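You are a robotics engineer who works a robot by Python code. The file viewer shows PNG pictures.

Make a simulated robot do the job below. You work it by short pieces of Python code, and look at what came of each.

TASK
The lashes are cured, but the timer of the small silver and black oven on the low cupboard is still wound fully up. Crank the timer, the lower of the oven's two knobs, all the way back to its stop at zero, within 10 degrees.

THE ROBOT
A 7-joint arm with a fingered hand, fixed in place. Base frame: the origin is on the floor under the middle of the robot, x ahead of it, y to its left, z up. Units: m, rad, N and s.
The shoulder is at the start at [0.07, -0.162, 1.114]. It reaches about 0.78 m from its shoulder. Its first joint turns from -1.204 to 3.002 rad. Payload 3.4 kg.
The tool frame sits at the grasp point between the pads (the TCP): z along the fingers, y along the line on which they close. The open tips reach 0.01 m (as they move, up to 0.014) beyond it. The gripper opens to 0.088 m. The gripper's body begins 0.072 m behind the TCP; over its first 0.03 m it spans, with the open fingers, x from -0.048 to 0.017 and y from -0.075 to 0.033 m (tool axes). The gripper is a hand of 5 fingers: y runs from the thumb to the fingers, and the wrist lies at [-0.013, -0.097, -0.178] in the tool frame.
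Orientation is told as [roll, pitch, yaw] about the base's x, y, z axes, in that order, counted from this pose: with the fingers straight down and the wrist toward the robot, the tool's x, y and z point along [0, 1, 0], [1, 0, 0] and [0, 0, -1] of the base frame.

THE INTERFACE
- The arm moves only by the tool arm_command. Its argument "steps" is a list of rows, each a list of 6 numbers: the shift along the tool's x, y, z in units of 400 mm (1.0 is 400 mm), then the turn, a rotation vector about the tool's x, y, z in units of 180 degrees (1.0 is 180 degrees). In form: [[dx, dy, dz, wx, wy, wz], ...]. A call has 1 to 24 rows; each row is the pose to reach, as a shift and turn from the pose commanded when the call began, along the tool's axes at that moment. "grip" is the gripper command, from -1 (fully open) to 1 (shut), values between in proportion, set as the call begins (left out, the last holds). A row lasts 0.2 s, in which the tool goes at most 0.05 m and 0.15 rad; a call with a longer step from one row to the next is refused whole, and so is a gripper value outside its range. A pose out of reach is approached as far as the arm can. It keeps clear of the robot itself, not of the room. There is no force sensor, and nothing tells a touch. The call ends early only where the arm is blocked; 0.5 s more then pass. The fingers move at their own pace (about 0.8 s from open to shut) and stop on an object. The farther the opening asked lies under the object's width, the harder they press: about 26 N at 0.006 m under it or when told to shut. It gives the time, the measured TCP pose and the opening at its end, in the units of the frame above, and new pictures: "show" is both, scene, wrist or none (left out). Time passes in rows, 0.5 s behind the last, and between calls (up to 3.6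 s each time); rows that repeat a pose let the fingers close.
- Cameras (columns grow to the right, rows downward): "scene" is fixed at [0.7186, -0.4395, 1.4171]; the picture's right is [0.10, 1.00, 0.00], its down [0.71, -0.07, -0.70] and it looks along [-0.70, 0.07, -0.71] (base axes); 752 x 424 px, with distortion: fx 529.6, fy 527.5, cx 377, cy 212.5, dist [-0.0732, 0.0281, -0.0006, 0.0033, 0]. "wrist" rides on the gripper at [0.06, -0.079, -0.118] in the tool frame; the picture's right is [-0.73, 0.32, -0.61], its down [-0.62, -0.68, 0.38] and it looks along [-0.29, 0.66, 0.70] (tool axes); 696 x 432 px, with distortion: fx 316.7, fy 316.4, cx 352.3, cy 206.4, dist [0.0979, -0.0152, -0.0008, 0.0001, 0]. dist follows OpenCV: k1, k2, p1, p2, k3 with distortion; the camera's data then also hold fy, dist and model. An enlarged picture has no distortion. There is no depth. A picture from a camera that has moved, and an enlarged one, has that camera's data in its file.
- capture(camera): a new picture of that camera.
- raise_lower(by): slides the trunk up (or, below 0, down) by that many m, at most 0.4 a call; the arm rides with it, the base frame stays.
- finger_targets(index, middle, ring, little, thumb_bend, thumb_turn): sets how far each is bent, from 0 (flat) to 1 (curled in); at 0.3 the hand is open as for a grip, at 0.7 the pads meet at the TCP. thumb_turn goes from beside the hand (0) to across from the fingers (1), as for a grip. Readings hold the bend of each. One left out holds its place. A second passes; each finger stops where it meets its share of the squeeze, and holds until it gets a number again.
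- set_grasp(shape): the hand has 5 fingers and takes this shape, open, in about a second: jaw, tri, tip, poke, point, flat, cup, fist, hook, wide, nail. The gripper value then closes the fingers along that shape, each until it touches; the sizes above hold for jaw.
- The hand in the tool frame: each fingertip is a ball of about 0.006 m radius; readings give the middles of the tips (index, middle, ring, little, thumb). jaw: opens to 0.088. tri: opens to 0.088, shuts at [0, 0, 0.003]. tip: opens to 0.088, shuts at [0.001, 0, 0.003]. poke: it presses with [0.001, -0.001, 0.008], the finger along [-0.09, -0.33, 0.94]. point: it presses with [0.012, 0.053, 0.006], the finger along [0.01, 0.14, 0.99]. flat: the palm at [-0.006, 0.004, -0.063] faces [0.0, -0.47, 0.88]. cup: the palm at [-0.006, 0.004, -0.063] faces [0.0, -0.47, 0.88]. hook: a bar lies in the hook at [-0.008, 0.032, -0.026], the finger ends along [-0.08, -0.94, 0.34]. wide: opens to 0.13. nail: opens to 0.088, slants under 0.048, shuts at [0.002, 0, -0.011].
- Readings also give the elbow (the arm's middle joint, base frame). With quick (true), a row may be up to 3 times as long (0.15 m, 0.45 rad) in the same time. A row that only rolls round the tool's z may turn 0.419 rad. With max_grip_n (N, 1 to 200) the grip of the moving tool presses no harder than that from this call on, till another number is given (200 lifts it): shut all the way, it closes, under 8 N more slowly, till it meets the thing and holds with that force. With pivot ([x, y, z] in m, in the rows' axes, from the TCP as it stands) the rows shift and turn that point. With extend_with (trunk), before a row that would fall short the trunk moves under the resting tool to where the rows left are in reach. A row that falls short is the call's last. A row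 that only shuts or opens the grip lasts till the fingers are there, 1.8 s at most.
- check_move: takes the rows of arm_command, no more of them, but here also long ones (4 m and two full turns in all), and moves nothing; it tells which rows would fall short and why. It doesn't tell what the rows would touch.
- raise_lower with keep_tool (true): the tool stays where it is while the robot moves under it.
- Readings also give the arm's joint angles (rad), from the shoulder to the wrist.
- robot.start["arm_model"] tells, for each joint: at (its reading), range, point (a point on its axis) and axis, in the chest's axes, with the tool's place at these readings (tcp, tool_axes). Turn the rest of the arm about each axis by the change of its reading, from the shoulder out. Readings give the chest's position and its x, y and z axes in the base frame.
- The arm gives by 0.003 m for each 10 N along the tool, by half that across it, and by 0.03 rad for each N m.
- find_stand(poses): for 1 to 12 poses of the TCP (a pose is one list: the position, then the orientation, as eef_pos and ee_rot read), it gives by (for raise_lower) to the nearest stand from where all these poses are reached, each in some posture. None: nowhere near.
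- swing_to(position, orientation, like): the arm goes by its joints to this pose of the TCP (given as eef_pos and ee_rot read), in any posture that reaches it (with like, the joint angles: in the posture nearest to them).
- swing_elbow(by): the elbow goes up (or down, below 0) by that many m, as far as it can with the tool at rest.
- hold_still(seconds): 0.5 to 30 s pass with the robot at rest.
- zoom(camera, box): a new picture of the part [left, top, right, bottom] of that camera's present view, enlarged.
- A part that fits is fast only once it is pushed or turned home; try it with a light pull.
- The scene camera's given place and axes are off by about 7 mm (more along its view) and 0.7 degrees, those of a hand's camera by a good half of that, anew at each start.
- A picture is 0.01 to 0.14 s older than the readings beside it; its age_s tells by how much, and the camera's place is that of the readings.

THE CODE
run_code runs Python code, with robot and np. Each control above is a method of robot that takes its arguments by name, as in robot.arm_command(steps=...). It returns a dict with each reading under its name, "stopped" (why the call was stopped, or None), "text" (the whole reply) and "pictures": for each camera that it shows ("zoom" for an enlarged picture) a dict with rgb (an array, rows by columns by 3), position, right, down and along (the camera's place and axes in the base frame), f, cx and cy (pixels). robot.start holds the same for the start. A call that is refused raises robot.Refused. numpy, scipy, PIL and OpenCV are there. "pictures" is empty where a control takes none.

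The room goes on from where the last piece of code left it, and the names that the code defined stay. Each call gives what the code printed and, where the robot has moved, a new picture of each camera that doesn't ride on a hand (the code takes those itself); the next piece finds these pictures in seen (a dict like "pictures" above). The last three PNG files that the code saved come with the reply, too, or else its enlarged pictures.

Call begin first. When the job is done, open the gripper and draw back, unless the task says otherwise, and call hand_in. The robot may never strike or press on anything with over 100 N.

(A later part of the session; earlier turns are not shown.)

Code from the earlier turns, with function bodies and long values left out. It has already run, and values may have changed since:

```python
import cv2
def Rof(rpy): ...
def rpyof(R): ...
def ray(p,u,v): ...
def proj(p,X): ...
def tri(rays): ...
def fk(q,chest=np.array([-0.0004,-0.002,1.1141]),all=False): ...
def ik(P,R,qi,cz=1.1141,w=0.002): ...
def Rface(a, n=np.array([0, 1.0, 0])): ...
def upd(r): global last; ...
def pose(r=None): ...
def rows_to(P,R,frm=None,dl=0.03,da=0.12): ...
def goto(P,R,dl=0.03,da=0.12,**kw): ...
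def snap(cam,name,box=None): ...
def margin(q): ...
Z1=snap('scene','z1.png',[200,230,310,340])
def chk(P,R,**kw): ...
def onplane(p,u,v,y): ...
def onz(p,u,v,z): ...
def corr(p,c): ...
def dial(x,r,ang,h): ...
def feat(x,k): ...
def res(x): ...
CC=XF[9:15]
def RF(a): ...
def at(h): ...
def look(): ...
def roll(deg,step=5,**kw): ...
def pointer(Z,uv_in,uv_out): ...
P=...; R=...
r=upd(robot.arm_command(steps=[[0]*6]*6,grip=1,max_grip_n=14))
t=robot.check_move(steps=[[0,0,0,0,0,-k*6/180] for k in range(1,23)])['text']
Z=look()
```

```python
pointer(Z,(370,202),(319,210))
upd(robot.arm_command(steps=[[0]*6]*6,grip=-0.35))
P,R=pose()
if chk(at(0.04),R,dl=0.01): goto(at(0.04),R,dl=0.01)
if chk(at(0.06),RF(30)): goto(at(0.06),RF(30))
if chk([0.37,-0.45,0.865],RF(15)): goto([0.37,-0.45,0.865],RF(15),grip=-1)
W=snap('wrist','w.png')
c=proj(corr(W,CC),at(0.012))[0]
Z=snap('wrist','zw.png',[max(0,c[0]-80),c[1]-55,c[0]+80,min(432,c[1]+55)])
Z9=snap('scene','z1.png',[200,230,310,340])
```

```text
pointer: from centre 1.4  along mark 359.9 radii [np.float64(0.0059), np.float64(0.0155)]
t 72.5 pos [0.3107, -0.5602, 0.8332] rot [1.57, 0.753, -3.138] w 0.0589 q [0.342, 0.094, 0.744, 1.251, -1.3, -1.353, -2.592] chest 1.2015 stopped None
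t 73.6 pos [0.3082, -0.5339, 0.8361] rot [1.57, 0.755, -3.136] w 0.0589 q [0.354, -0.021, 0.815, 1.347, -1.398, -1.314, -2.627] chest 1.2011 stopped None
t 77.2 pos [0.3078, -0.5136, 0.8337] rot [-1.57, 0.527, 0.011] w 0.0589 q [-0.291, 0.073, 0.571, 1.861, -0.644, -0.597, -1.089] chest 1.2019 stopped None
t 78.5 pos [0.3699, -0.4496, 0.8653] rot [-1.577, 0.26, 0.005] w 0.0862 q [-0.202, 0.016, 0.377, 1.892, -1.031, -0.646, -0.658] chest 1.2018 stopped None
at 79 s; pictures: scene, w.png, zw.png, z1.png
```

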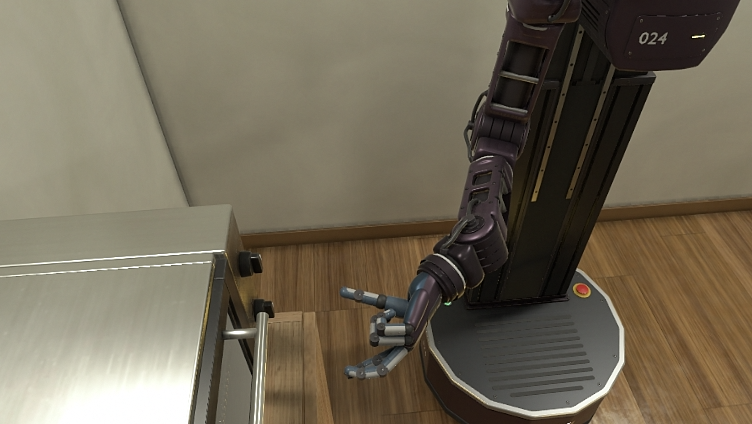

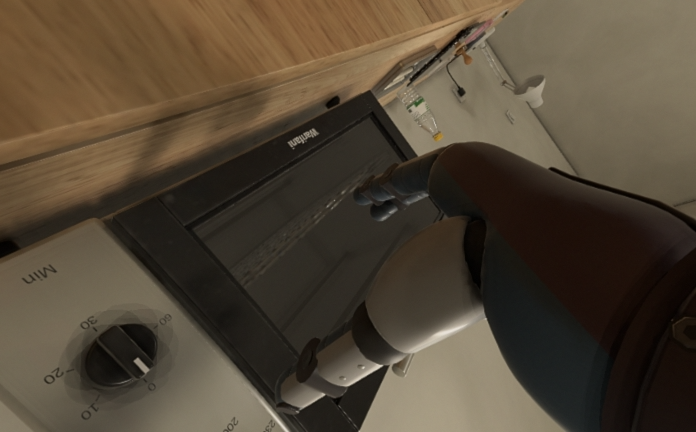

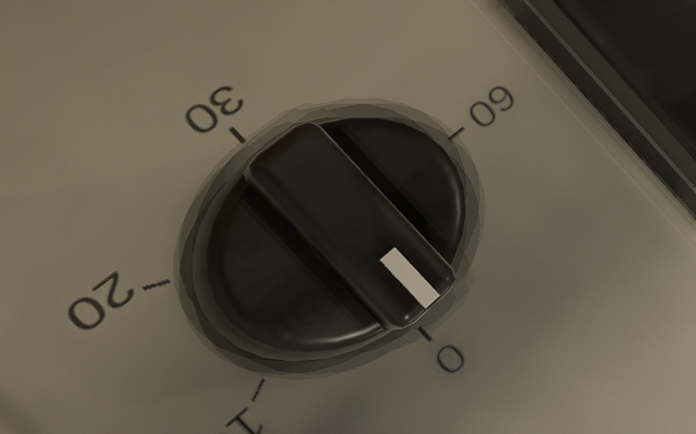

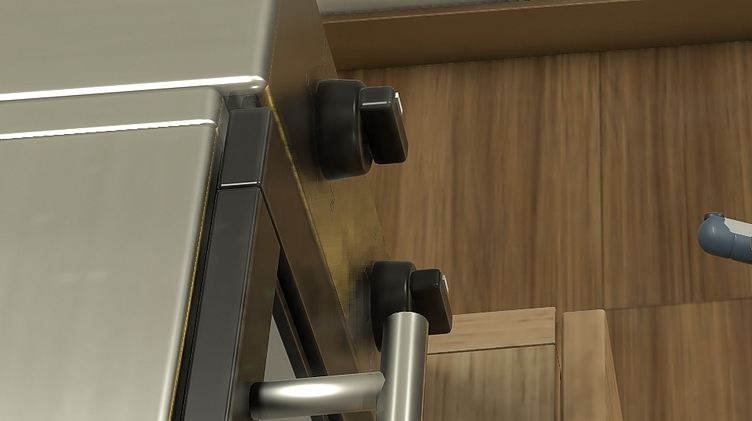

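```python
pointer(Z,(387.5,254),(432.5,302))
upd(robot.hold_still(seconds=3))
Zb=snap('wrist','zw.png',[max(0,c[0]-80),c[1]-55,c[0]+80,min(432,c[1]+55)])
print('change after waiting',np.abs(Zb['rgb'].astype(float)-Z['rgb']).mean())
g=lambda p:cv2.cvtColor(p['rgb'],cv2.COLOR_RGB2GRAY)[:250,:480].astype(np.float32)
print('oven/upper knob shift px',cv2.phaseCorrelate(g(Z1),g(Z9)))
```

```text
pointer: from centre 4.1  along mark 359.8 radii [np.float64(0.007), np.float64(0.0156)]
t 81.5 pos [0.3699, -0.4498, 0.8653] rot [-1.577, 0.261, 0.007] w 0.0862 q [-0.202, 0.017, 0.377, 1.892, -1.03, -0.646, -0.66] chest 1.2018 stopped None
change after waiting 4.002693689637516
oven/upper knob shift px ((0.0026758453533943793, -0.021404894291791265), 0.9556127037366231)
at 82 s; pictures: scene, zw.png
```

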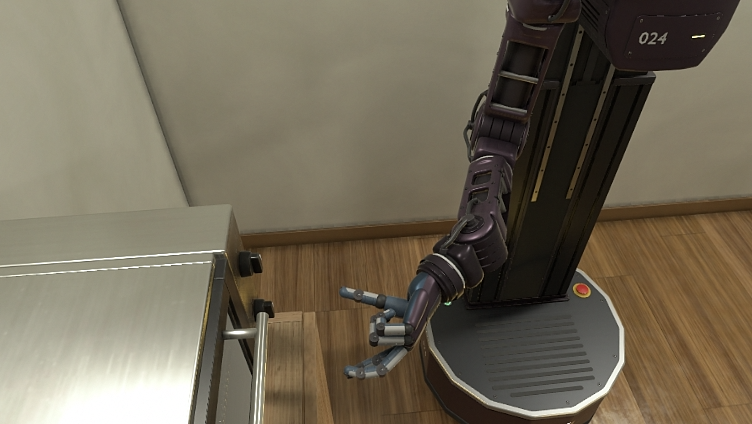

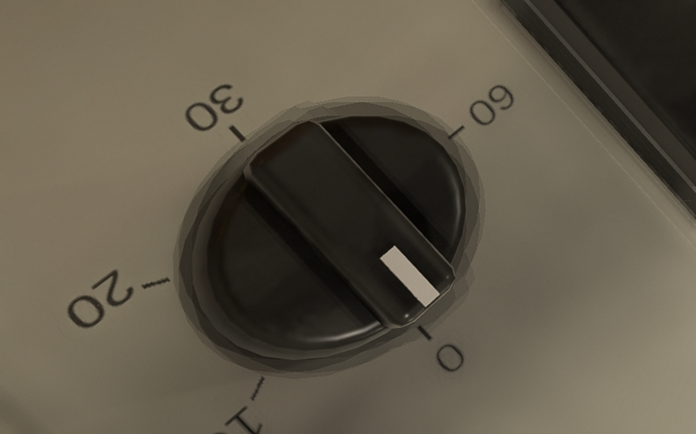

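Request:
hand_in()

```text
Handed in.
```

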